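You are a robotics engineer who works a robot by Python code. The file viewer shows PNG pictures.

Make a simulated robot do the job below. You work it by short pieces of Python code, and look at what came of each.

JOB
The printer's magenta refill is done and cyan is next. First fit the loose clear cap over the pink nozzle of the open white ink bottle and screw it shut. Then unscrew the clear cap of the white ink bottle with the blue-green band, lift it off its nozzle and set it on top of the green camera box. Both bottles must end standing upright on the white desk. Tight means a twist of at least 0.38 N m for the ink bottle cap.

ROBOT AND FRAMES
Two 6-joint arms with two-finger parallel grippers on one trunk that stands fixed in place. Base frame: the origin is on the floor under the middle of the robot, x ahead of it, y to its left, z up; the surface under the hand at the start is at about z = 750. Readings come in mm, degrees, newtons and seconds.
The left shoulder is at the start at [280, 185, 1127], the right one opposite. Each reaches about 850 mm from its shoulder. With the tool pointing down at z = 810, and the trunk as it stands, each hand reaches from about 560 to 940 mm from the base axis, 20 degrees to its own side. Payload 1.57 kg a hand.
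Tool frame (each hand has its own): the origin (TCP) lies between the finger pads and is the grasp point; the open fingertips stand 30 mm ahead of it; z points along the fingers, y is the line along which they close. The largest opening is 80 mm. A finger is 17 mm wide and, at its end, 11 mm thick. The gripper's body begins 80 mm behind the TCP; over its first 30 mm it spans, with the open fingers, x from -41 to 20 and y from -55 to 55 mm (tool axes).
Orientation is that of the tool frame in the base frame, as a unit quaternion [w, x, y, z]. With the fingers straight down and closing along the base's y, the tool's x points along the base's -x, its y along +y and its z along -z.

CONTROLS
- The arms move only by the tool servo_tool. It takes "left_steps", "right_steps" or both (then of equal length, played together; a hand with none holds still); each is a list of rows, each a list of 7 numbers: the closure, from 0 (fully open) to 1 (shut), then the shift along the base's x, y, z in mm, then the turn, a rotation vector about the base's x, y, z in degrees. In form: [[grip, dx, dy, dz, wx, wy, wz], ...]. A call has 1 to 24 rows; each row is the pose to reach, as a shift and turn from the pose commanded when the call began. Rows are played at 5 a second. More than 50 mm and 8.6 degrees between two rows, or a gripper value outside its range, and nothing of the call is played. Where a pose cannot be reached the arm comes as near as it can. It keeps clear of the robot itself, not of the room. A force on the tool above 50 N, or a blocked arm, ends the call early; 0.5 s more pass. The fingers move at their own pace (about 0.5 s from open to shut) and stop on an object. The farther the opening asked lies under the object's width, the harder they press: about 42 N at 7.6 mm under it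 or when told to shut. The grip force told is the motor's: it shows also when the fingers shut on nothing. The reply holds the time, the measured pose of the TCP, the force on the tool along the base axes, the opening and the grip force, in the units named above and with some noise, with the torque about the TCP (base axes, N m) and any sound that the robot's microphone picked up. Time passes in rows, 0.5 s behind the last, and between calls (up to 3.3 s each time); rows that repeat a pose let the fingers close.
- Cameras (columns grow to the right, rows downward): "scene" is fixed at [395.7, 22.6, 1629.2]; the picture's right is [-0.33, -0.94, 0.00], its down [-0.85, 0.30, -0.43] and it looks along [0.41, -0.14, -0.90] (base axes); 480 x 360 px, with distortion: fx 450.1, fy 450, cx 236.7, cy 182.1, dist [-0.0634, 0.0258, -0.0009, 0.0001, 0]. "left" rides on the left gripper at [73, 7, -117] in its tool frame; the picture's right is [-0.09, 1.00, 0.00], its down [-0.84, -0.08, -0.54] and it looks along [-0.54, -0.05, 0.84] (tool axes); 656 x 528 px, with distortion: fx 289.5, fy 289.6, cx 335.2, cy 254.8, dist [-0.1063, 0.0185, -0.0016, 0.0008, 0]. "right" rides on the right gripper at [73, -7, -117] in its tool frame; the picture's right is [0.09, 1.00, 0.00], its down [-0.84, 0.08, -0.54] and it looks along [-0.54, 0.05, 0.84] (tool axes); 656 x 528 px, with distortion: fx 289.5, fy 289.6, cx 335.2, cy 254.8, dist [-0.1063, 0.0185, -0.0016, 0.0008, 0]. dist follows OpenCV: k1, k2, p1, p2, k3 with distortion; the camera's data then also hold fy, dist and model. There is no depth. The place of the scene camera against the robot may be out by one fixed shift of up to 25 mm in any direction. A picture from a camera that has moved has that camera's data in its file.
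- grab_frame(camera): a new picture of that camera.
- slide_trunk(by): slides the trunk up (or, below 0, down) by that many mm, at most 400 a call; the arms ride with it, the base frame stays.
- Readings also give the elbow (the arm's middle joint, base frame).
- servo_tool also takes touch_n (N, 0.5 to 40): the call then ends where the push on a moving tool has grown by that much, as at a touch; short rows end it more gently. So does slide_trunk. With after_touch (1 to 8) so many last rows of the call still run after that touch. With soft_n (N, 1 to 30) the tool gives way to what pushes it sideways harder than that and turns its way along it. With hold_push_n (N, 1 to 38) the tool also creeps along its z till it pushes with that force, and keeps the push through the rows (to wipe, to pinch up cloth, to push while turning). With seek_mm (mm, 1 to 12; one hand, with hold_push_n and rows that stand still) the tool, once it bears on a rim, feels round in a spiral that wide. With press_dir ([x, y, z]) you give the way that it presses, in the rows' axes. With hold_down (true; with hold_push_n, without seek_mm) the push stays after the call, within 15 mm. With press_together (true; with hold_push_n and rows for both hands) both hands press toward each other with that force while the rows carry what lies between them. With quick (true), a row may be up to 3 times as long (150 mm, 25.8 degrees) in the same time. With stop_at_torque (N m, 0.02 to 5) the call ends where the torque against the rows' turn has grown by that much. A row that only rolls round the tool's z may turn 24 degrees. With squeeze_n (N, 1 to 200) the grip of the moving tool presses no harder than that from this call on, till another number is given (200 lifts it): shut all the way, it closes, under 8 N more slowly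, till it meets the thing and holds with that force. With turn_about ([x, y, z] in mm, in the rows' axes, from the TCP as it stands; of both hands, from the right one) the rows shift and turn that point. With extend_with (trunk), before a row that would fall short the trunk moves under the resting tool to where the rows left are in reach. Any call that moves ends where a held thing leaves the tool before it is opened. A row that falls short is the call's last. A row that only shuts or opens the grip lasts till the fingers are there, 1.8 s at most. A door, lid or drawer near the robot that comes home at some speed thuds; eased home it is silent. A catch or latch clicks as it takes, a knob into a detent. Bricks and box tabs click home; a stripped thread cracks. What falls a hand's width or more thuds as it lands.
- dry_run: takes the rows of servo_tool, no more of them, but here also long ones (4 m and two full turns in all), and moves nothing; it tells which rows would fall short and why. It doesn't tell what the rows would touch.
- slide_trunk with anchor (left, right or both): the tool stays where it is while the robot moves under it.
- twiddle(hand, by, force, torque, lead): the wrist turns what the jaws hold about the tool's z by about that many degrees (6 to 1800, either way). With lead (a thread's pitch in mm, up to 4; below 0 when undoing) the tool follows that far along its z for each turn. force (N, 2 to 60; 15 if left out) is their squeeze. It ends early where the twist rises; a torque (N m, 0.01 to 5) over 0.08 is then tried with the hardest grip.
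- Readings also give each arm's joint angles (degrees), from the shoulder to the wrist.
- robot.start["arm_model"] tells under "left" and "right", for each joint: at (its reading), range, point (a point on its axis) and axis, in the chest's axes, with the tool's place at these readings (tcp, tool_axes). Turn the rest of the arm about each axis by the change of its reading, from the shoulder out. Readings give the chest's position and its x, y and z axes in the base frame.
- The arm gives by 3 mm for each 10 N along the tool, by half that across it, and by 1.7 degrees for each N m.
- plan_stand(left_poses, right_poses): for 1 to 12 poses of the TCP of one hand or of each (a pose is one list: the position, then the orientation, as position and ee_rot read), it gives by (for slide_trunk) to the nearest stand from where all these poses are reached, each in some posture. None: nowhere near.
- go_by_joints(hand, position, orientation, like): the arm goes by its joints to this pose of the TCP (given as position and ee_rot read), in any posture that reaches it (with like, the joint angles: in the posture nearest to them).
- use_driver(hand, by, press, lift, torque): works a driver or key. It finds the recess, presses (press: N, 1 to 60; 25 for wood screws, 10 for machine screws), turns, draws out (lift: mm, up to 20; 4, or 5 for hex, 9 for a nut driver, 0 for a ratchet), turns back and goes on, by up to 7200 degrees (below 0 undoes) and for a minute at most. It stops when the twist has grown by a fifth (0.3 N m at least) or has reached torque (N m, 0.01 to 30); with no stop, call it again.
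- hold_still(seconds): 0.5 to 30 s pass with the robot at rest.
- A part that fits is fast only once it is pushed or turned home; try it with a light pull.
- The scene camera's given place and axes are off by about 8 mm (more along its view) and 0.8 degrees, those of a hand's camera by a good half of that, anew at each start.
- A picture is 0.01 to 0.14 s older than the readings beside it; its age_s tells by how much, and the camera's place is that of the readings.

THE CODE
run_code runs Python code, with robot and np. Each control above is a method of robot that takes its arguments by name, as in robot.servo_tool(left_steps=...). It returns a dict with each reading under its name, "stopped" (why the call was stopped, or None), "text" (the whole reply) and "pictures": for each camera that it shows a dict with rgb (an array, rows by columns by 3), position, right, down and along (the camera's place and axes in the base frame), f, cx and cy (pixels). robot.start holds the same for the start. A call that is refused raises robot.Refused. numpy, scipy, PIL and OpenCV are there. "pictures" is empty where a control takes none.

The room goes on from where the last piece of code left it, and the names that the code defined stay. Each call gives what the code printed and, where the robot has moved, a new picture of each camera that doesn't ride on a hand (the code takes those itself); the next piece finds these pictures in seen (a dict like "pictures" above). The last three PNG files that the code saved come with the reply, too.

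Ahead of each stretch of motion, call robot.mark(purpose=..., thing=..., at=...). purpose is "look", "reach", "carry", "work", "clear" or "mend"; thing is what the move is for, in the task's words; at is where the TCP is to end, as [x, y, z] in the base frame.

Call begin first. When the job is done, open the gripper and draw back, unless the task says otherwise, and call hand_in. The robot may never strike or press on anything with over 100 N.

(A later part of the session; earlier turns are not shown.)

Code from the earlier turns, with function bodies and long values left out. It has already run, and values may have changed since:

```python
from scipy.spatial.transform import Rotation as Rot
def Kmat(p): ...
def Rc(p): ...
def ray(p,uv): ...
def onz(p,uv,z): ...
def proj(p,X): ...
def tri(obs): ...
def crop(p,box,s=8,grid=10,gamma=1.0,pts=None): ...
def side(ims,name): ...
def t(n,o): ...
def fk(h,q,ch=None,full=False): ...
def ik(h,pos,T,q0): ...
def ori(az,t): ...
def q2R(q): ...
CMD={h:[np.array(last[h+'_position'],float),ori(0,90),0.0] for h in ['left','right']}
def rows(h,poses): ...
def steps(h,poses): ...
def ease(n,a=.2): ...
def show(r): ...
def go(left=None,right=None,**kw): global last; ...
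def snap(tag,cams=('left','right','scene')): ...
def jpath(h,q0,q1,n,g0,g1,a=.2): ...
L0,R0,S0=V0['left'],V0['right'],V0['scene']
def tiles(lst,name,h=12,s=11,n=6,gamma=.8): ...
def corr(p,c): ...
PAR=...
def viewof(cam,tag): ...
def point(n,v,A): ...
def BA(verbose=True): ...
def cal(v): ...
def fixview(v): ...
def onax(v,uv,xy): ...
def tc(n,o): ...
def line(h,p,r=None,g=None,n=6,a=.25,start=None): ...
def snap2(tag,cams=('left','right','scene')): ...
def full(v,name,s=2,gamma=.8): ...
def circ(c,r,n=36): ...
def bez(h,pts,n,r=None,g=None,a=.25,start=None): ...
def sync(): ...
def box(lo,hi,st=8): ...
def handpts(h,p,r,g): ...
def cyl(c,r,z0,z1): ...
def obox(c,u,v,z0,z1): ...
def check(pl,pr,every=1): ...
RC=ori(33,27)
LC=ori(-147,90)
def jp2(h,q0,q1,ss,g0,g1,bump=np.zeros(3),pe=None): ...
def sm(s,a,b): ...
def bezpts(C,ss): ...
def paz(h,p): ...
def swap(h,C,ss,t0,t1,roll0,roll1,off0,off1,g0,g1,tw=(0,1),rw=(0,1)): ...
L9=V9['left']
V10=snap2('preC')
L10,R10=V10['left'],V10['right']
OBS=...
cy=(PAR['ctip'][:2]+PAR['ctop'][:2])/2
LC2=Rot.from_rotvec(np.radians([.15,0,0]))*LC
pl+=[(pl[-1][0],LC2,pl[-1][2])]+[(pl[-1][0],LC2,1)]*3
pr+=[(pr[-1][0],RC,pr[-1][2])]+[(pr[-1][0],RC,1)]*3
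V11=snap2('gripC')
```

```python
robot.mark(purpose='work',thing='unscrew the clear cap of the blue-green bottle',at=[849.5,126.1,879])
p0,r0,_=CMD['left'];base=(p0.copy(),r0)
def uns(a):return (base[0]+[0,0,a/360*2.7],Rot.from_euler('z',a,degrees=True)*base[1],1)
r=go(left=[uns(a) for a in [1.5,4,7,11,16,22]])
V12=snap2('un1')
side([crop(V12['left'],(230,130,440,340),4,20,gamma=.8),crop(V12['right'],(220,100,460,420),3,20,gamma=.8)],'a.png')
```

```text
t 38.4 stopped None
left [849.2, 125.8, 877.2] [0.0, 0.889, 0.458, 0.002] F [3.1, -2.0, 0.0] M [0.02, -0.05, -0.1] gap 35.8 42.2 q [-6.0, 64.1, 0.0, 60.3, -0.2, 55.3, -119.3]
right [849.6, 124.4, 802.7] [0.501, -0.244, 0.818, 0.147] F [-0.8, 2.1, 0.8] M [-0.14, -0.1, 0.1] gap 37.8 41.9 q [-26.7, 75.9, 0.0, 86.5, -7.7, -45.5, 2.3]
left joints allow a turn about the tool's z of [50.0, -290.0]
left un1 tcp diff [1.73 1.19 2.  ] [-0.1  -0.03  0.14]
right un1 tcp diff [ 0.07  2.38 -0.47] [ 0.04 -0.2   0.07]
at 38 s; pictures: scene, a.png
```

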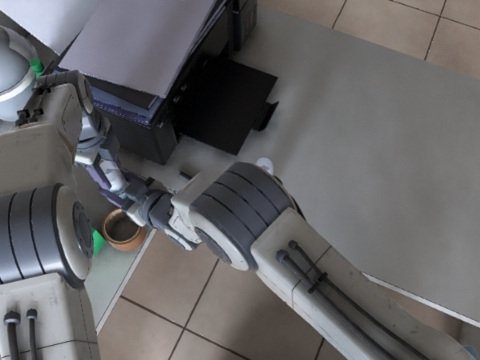

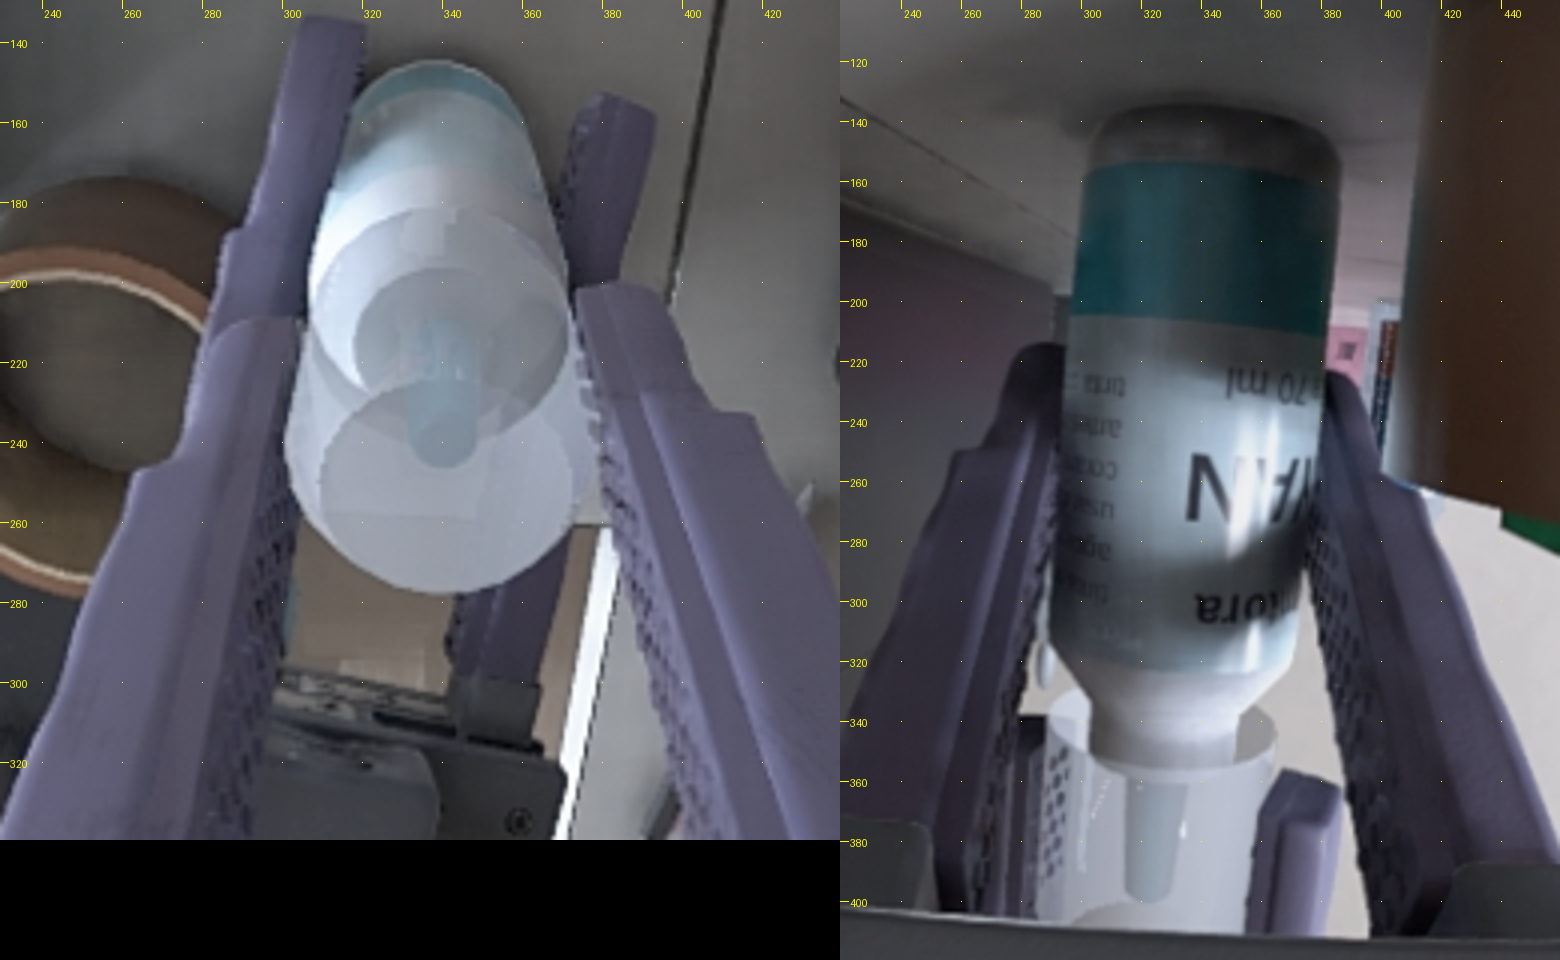

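```python
for V in (V11,V12):
    v=V['left']
    for uv,z in[((341,250.5),883.2),((340.3,239),872.2)]:
        X=onz(cal(v),uv,z);print(X,v['tcp'],v['rot'].inv().apply(X-v['tcp']))
pl=[uns(22+a) for a in 208*ease(13,.15)]
check(pl,[CMD['right']]*len(pl),2);print(steps('left',pl))
```

```text
[851.11 126.65 883.2 ] [849.77 125.81 877.17] [ 1.62  0.01 -6.02]
[850.67 126.56 872.2 ] [849.77 125.81 877.17] [ 1.13 -0.13  4.97]
[850.6 127.2 883.2] [850.07 126.39 878.2 ] [ 0.98 -0.02 -5.  ]
[850.27 126.94 872.2 ] [850.07 126.39 878.2 ] [ 0.54 -0.16  6.  ]
0  l [850. 126. 877.] cyan:1 printer:37 zmin 847 j5,6 -0,56 | r [850. 126. 802.] cyan:1 tape:9 zmin 765 j5,6 -8,-45 | self [ 22.  70. 115.  62.]
2  l [850. 126. 877.] cyan:1 printer:43 zmin 847 j5,6 -0,56 | r [850. 126. 802.] cyan:1 tape:9 zmin 765 j5,6 -8,-45 | self [ 18.  56. 115.  62.]
4  l [850. 126. 878.] cyan:1 printer:53 zmin 848 j5,6 0,56 | r [850. 126. 802.] cyan:1 tape:9 zmin 765 j5,6 -8,-45 | self [ 17.  55. 115.  63.]
6  l [850. 126. 878.] cyan:1 printer:48 zmin 848 j5,6 0,56 | r [850. 126. 802.] cyan:1 tape:9 zmin 765 j5,6 -8,-45 | self [ 20.  61. 116.  63.]
8  l [850. 126. 878.] cyan:1 printer:38 zmin 848 j5,6 0,56 | r [850. 126. 802.] cyan:1 tape:9 zmin 765 j5,6 -8,-45 | self [ 27.  70. 116.  63.]
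10  l [850. 126. 879.] cyan:1 printer:38 zmin 849 j5,6 0,56 | r [850. 126. 802.] cyan:1 tape:9 zmin 765 j5,6 -8,-45 | self [ 22.  68. 116.  63.]
12  l [850. 126. 879.] cyan:1 printer:40 zmin 849 j5,6 0,56 | r [850. 126. 802.] cyan:1 tape:9 zmin 765 j5,6 -8,-45 | self [ 20.  59. 116.  63.]
(np.float64(0.14116009280746766), np.float64(18.821345707656622))
at 38 s; pictures: none, as the robot has not moved
```

```python
robot.mark(purpose='work',thing='unscrew the clear cap of the blue-green bottle',at=[850.5,127.5,879])
e=np.array([1.2,0,0]);c0=base[0]+base[1].apply(e)
def uns(a):
    r=Rot.from_euler('z',a,degrees=True)*base[1]
    return (c0-r.apply(e)+[0,0,a/360*2.7],r,1)
try: r=go(left=[uns(22+a) for a in 208*ease(14,.15)])
except robot.Refused as ex:
    print(ex);r=go(left=[uns(22+a) for a in 8.5*np.arange(1,25)])
V13=snap2('un2')
side([crop(V13['left'],(230,130,440,340),4,20,gamma=.8),crop(V13['right'],(220,100,460,420),3,20,gamma=.8)],'a.png')
```

```text
t 41.6 stopped None
left [850.8, 127.9, 879.4] [-0.002, -0.661, 0.751, -0.005] F [-0.1, -3.1, 0.3] M [-0.08, 0.0, -0.03] gap 35.8 41.8 q [-5.5, 64.0, 0.0, 60.1, 0.7, 55.5, 87.9]
right [850.5, 127.3, 802.9] [0.5, -0.242, 0.818, 0.145] F [0.8, 3.0, 0.7] M [-0.13, 0.01, 0.0] gap 37.8 42.5 q [-26.8, 75.8, 0.0, 86.4, -7.5, -45.1, 2.3]
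left joints allow a turn about the tool's z of [260.0, -80.0]
left un2 tcp diff [ 0.77 -0.27  1.8 ] [ 0.02 -0.11  0.01]
right un2 tcp diff [-0.73  1.04 -0.09] [-0.   -0.1   0.16]
at 42 s; pictures: scene, a.png
```

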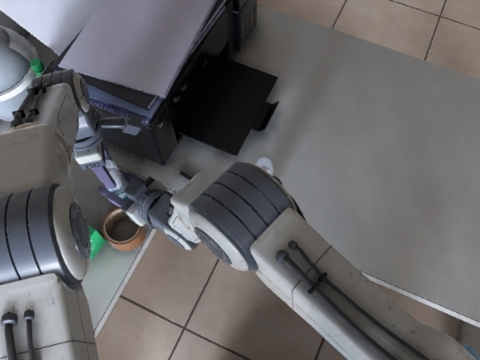

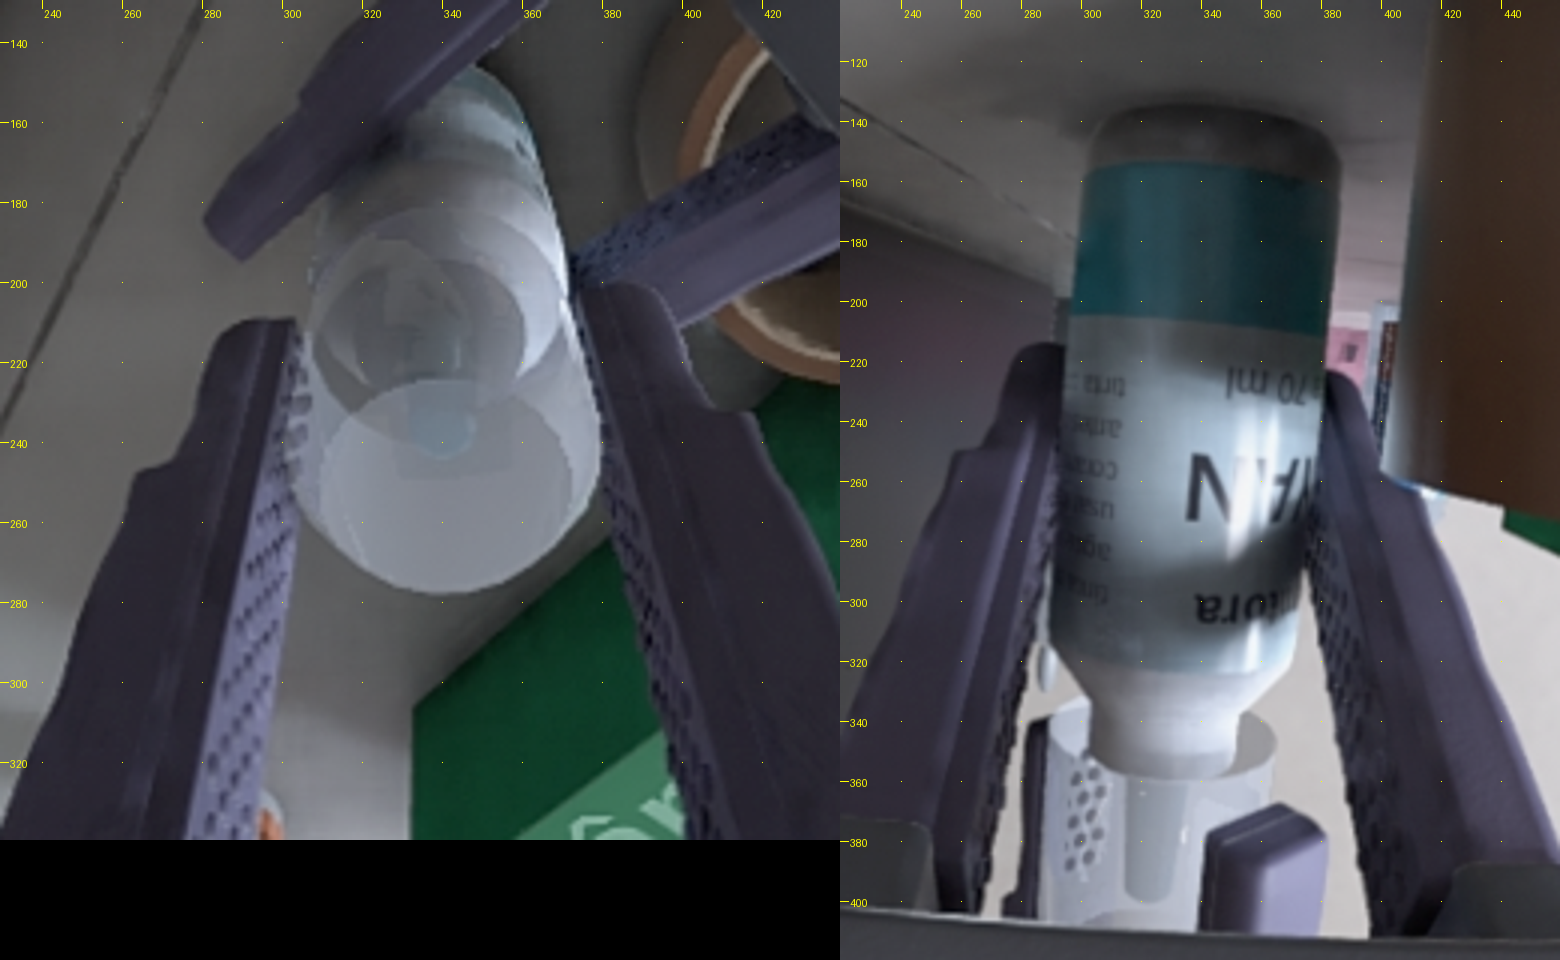

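```python
robot.mark(purpose='carry',thing='clear cap, off the nozzle of the blue-green bottle',at=[850.6,127,921])
p0,r0,_=CMD['left']
pl=[(p0+[0,-1,dz],r0,1) for dz in [1,2.5,4.5,7.5,12,17,22,27,32,37,42]]
r=go(left=pl,touch_n=6)
V14=snap2('lift')
side([crop(V14['left'],(230,130,440,340),4,20,gamma=.8),crop(V14['right'],(220,100,460,420),3,20,gamma=.8)],'a.png')
```

```text
t 44.3 stopped None
left [852.0, 128.2, 920.3] [-0.001, -0.663, 0.748, -0.003] F [0.7, -0.2, -0.1] M [0.01, 0.0, -0.01] gap 35.8 41.9 q [-5.7, 60.0, 0.0, 59.9, 0.4, 59.9, 88.6]
right [848.9, 124.8, 803.9] [0.501, -0.241, 0.818, 0.147] F [0.4, -0.8, -0.1] M [0.02, 0.01, -0.02] gap 37.8 41.7 q [-26.7, 75.8, 0.0, 86.5, -7.7, -45.4, 2.6]
left joints allow a turn about the tool's z of [260.0, -80.0]
left lift tcp diff [-1.58 -1.19  0.89] [ 0.05 -0.04  0.07]
right lift tcp diff [ 1.38  2.38 -0.96] [0.03 0.07 0.11]
at 44 s; pictures: scene, a.png
```

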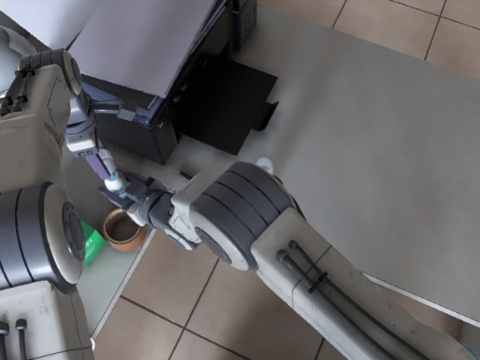

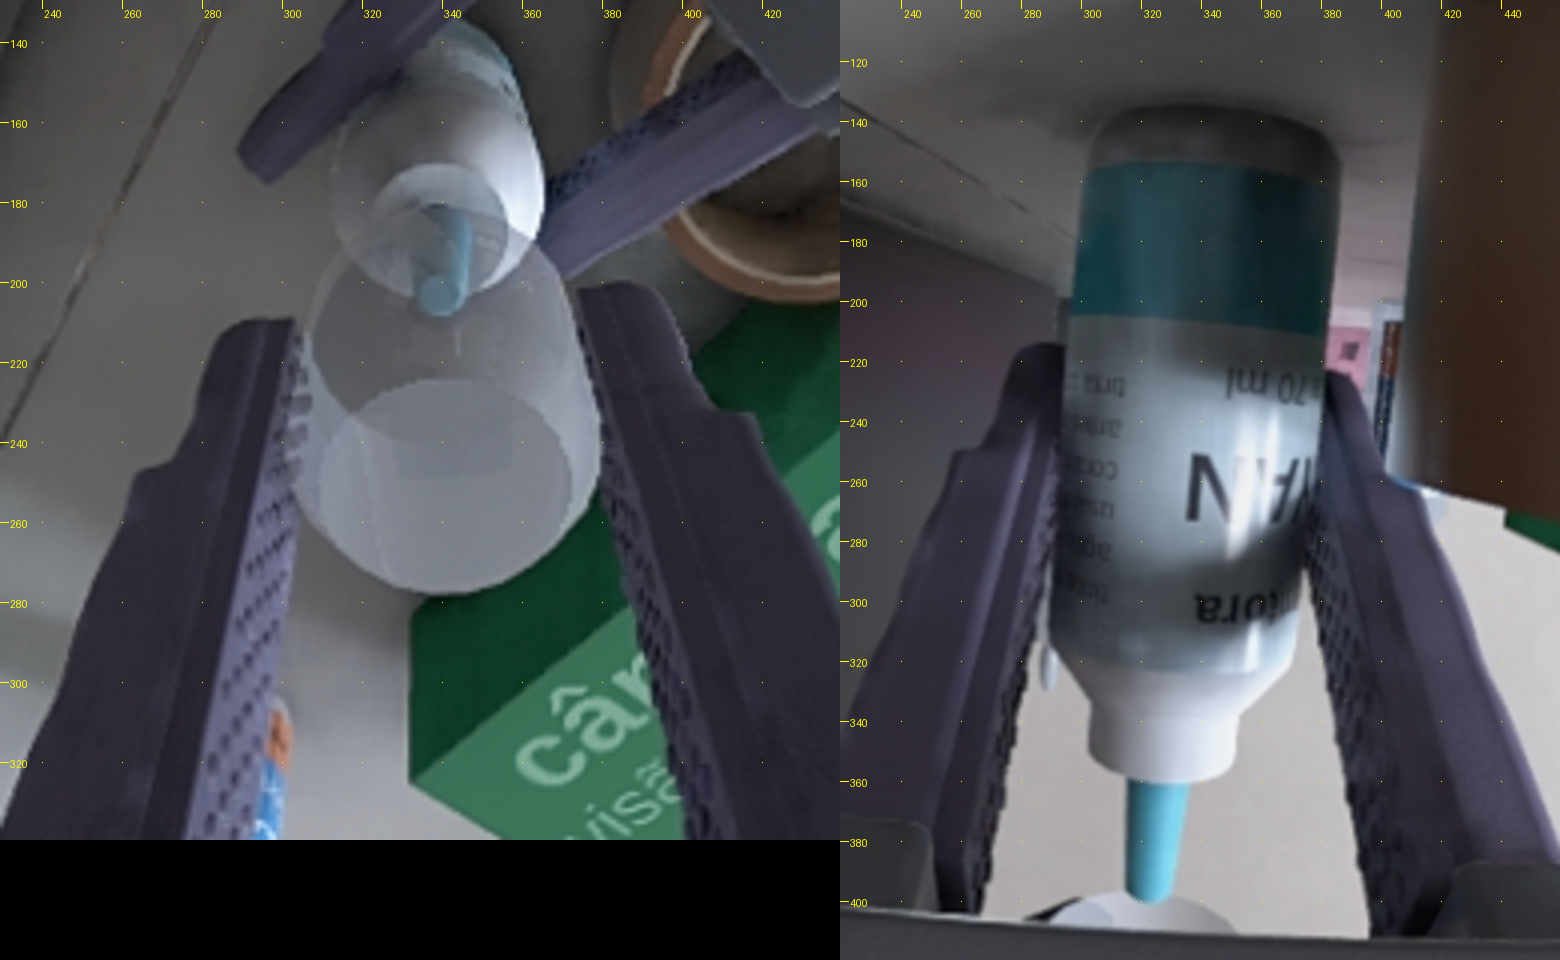

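```python
bc=np.mean([PAR['box%d'%i] for i in (1,2,3,4)],0);print(bc)
tgt=np.array([bc[0]-.3,bc[1]+1,bc[2]+36.3])
p0,r0,_=CMD['left']
pl=bez('left',[p0+[-8,30,14],[tgt[0],tgt[1],940],tgt+[0,0,10]],10)
pR=CMD['right'][0]
pr=[(pR,RC,g) for g in [1,1,1,1,.55,.48,.4,.33,.3,.3]]
check(pl,pr,3);print(steps('left',pl))
robot.mark(purpose='carry',thing='clear cap, onto the top of the green camera box',at=list(map(float,tgt)))
r=go(left=pl,right=pr)
if not r['stopped']:
    r=go(left=[(tgt+[0,0,dz],r0,1) for dz in [7,4.5,2.5,1,-.3,-1.6,-2.9,-4.2]],touch_n=2.5)
V15=snap2('onbox')
full(V15['left'],'a.png')
```

```text
[806.28 260.83 822.21]
0  l [850. 131. 922.] cyan:10 printer:66 zmin 892 j5,6 0,60 | r [850. 126. 802.] cyan:1 tape:9 zmin 765 j5,6 -8,-45 | self [ 31.  67. 154.  74.]
3  l [831. 187. 929.] cyan:34 box:76 zmin 899 j5,6 0,56 | r [850. 126. 802.] cyan:1 tape:9 zmin 765 j5,6 -8,-45 | self [ 68. 102. 168. 111.]
6  l [811. 248. 906.] box:52 cyan:89 zmin 876 j5,6 0,50 | r [850. 126. 802.] cyan:3 tape:9 zmin 765 j5,6 -8,-45 | self [100. 131. 173. 137.]
9  l [806. 262. 869.] box:15 tape:89 zmin 838 j5,6 0,46 | r [850. 126. 802.] cyan:7 tape:8 zmin 765 j5,6 -8,-45 | self [ 87. 113. 157. 138.]
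(np.float64(23.036602783891592), np.float64(0.0))
t 46.7 stopped None
left [806.0, 259.7, 867.3] [-0.001, -0.663, 0.748, -0.003] F [-0.3, 0.5, 0.2] M [-0.03, 0.01, 0.01] gap 35.8 42.4 q [8.4, 57.9, 0.0, 76.3, 0.5, 45.7, 74.4]
right [849.7, 126.4, 801.1] [0.5, -0.24, 0.819, 0.146] F [-0.3, 0.0, 0.1] M [-0.02, 0.0, 0.0] gap 56.2 0.1 q [-26.7, 76.0, 0.0, 86.4, -7.8, -45.3, 2.6]
left joints allow a turn about the tool's z of [240.0, -90.0]
right joints allow a turn about the tool's z of [170.0, -170.0]
t 48.7 stopped stopped in row 7 (left hand): the force on the tool changed by as much as was asked; the commanded pose now lies on the row's line, as far along as the tool got
left [805.5, 261.2, 858.9] [-0.001, -0.663, 0.748, -0.003] F [-0.6, -0.8, 0.1] M [-0.01, 0.05, -0.01] gap 35.8 42.0 q [8.4, 59.1, 0.0, 76.0, 0.5, 44.8, 74.3]
right [849.7, 126.3, 801.0] [0.5, -0.24, 0.819, 0.146] F [-0.2, 0.2, 0.2] M [0.03, 0.03, -0.04] gap 56.2 0.2 q [-26.7, 76.0, 0.0, 86.4, -7.8, -45.3, 2.6]
left joints allow a turn about the tool's z of [240.0, -90.0]
stopped in row 7 (left hand) the force on the tool changed by as much as was asked; the commanded pose now lies on the row's line, as far along as the tool got
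left onbox tcp diff [ 1.81 -0.66 -0.85] [ 0.03  0.04 -0.05]
right onbox tcp diff [-0.25 -0.8  -0.04] [ 0.06 -0.12  0.28]
at 49 s; pictures: scene, a.png
```

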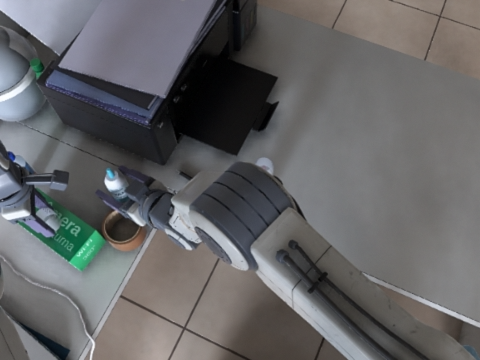

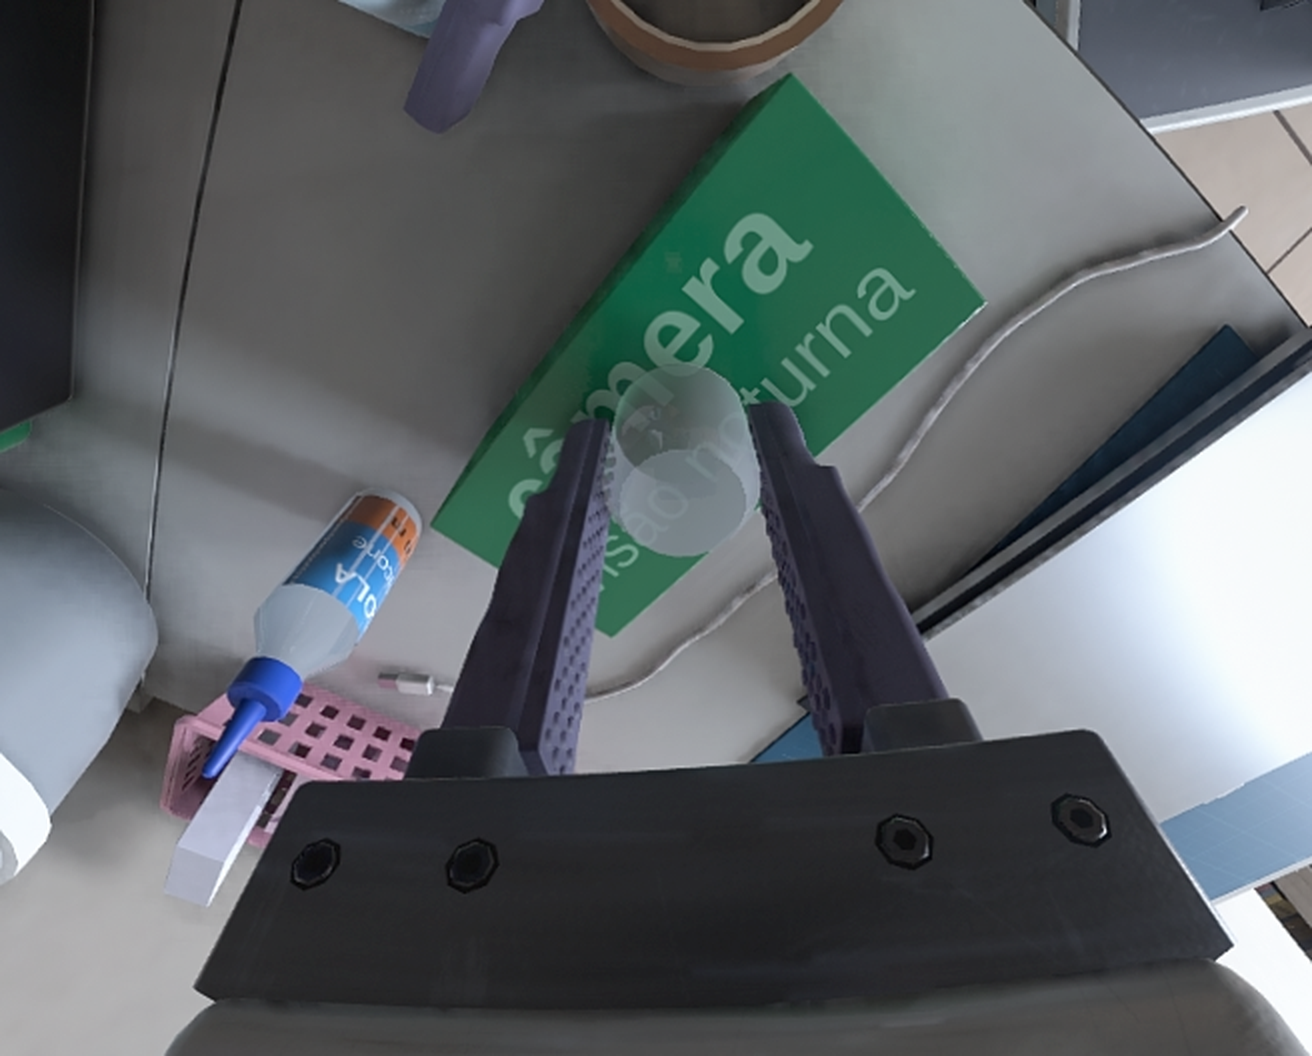

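```python
p0,r0,_=CMD['left']
pl=[(p0,r0,.45),(p0,r0,.3),(p0,r0,.2)]+bez('left',[p0+[0,0,90],p0+[-40,0,135]],8,g=0,start=(p0,r0,.2))
pR=CMD['right'][0];zt=RC.apply([0,0,1])
pr=bez('right',[pR-85*zt,pR-135*zt+[0,0,35]],11)
pr=[(p,r,float(np.interp(i,[5,10],[.3,0]))) for i,(p,r,g) in enumerate(pr)]
check(pl,pr,2)
robot.mark(purpose='clear',thing='clear cap on the green camera box and the open blue-green bottle',at=list(map(float,pl[-1][0])))
r=go(left=pl,right=pr)
V16=snap2('end')
full(V16['left'],'a.png');full(V16['right'],'b.png');full(V16['scene'],'c.png',3)
```

```text
0  l [806. 261. 859.] box:5 tape:85 zmin 829 j5,6 0,45 | r [848. 124. 804.] cyan:7 tape:7 zmin 767 j5,6 -8,-46 | self [ 82. 108. 152. 137.]
2  l [806. 261. 859.] box:5 tape:84 zmin 829 j5,6 0,45 | r [828. 111. 817.] cyan:7 tape:10 zmin 780 j5,6 -8,-50 | self [ 89. 117. 158. 136.]
4  l [805. 261. 883.] box:29 glue:91 zmin 853 j5,6 0,47 | r [801.  94. 838.] cyan:19 tape:21 zmin 801 j5,6 -8,-55 | self [111. 142. 179. 139.]
6  l [798. 261. 930.] box:76 glue:99 zmin 900 j5,6 0,51 | r [777.  79. 862.] cyan:43 tape:45 zmin 825 j5,6 -8,-59 | self [135. 172. 209. 145.]
8  l [780. 261. 975.] cyan:119 box:120 zmin 944 j5,6 0,54 | r [756.  65. 888.] cyan:67 tape:71 zmin 851 j5,6 -9,-61 | self [151. 192. 231. 153.]
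10  l [766. 261. 994.] cyan:132 box:140 zmin 964 j5,6 0,54 | r [749.  60. 898.] cyan:77 tape:81 zmin 861 j5,6 -9,-61 | self [156. 198. 238. 157.]
t 51.4 stopped None
left [766.9, 263.1, 994.6] [0.0, -0.663, 0.748, -0.004] F [0.6, 0.1, -0.2] M [-0.02, 0.03, 0.03] gap 77.6 0.0 q [9.1, 38.9, 0.0, 86.6, 0.5, 54.3, 73.7]
right [750.0, 58.4, 897.2] [0.5, -0.24, 0.819, 0.146] F [0.3, 0.1, -0.3] M [-0.06, 0.0, 0.0] gap 80.1 0.1 q [-24.2, 54.0, 0.0, 124.4, -8.7, -61.2, 0.3]
left joints allow a turn about the tool's z of [240.0, -90.0]
right joints allow a turn about the tool's z of [170.0, -170.0]
left end tcp diff [ 0.71 -1.64  1.53] [ 0.05 -0.04 -0.06]
right end tcp diff [-1.43  1.36  0.32] [0.06 0.06 0.15]
at 51 s; pictures: scene, a.png, b.png, c.png
```

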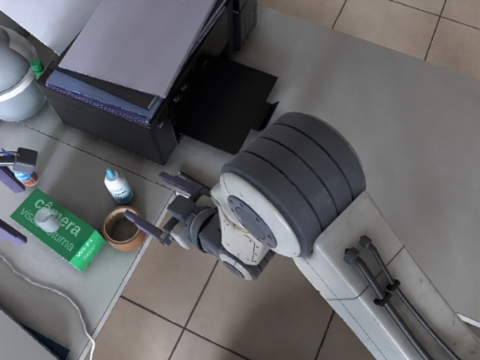

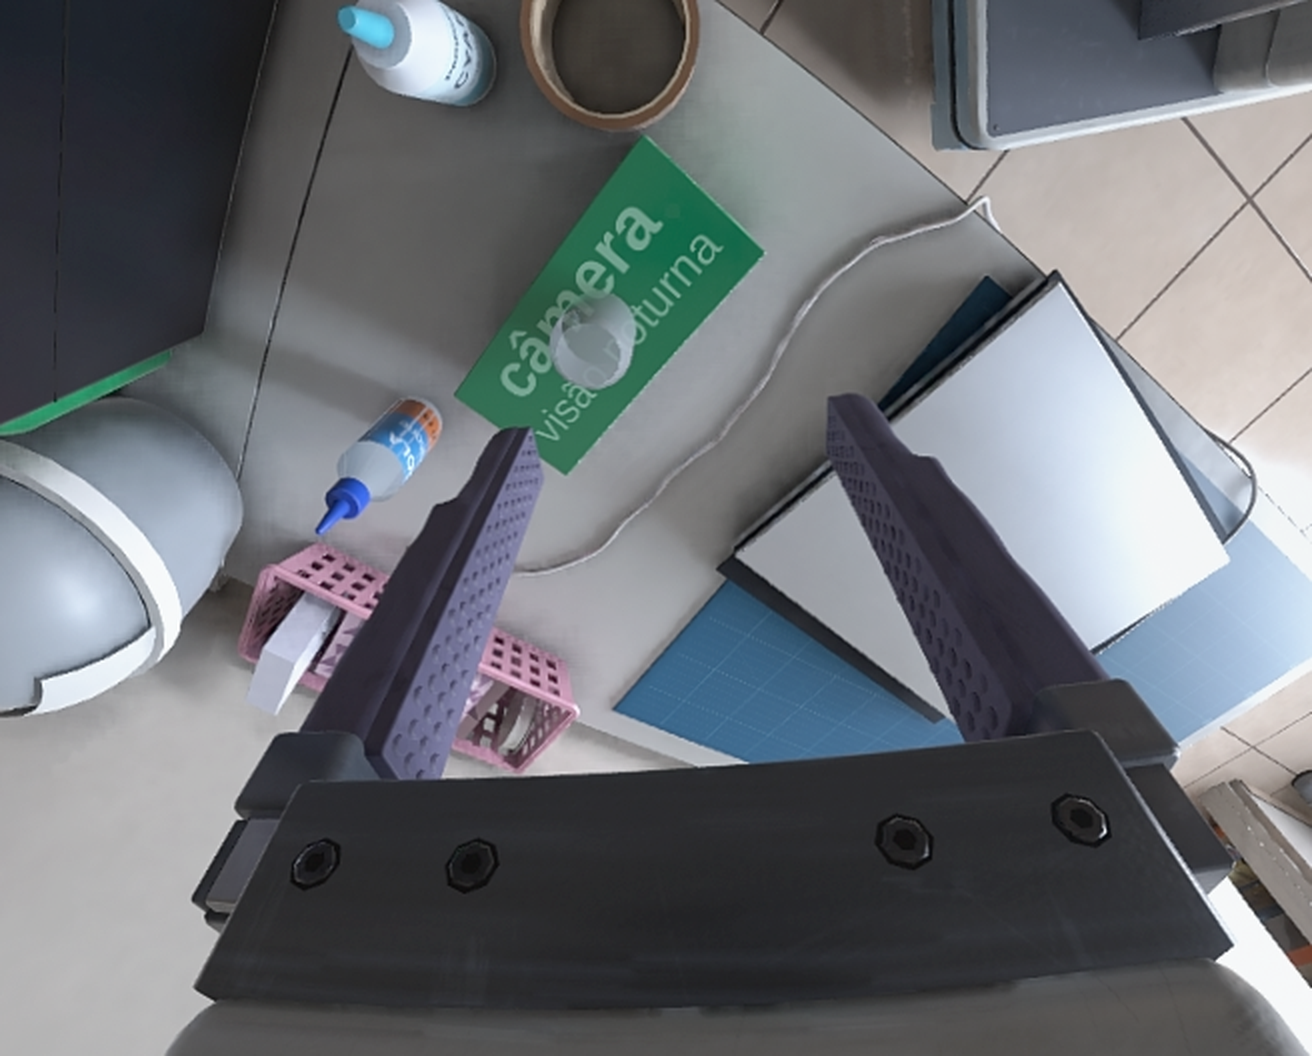

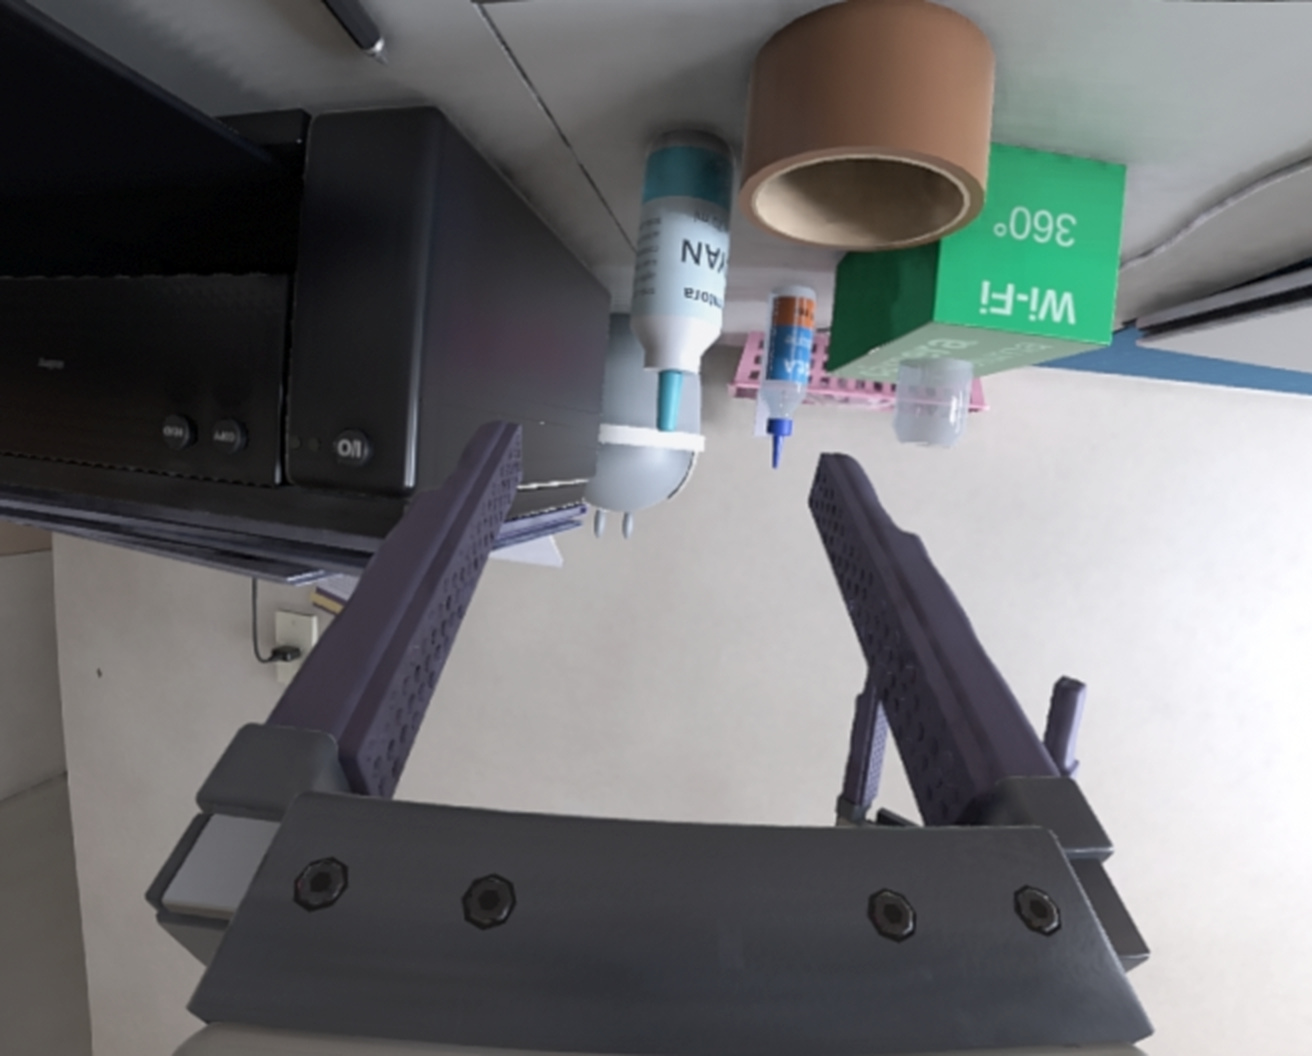

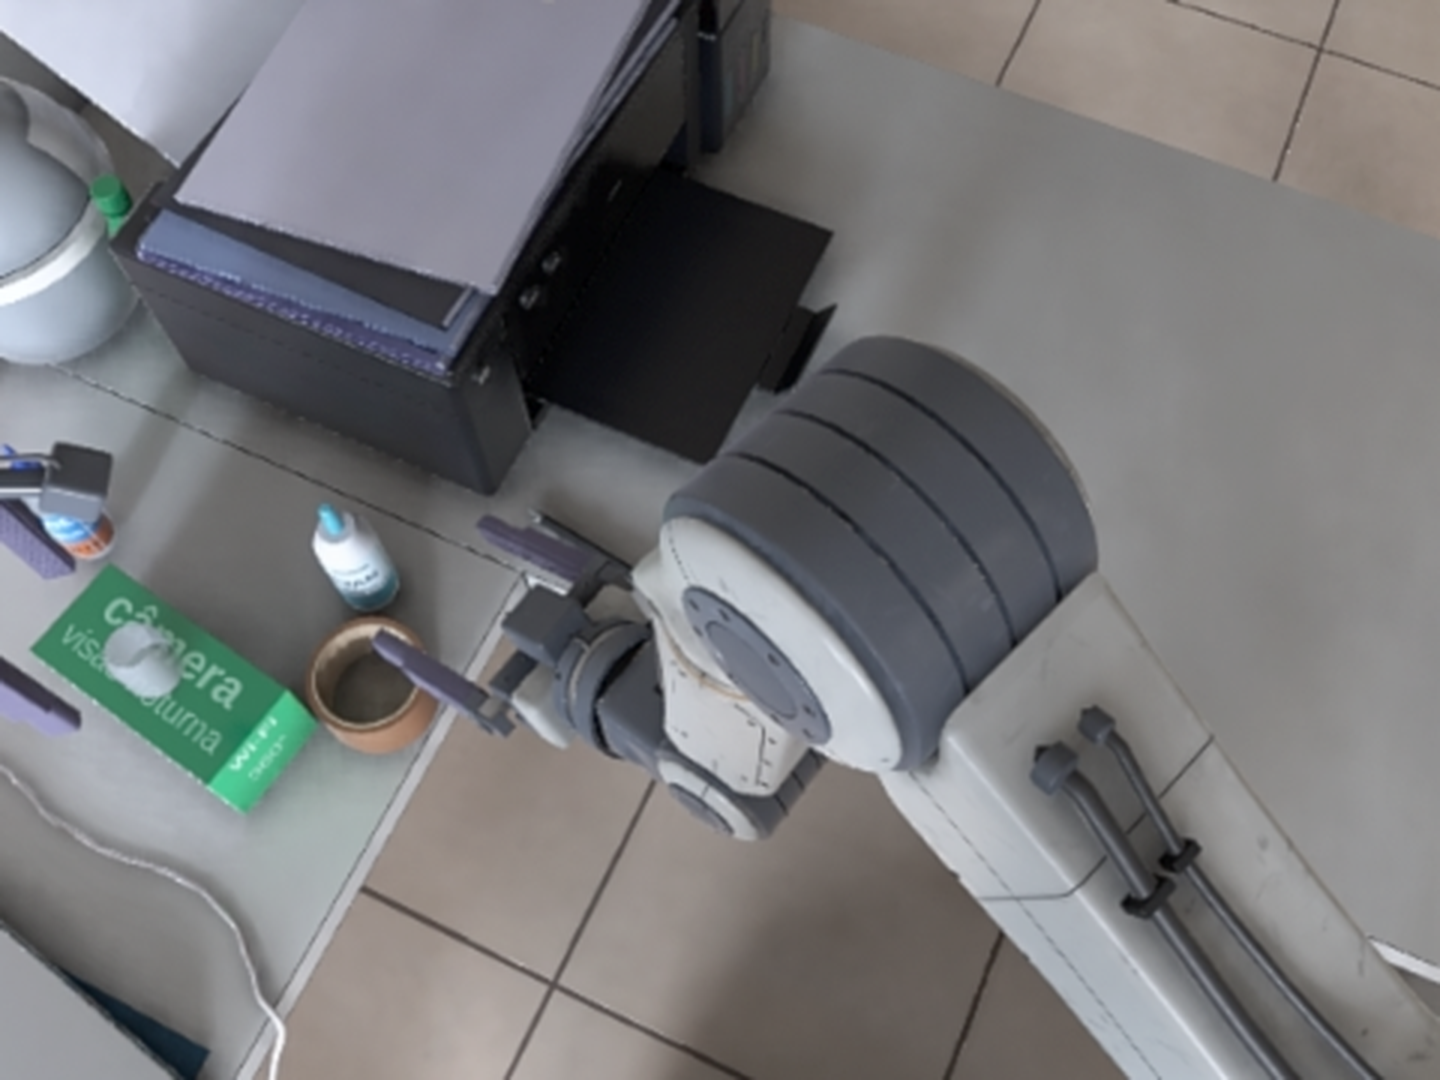

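Request:
hand_in()

```text
Handed in.
```

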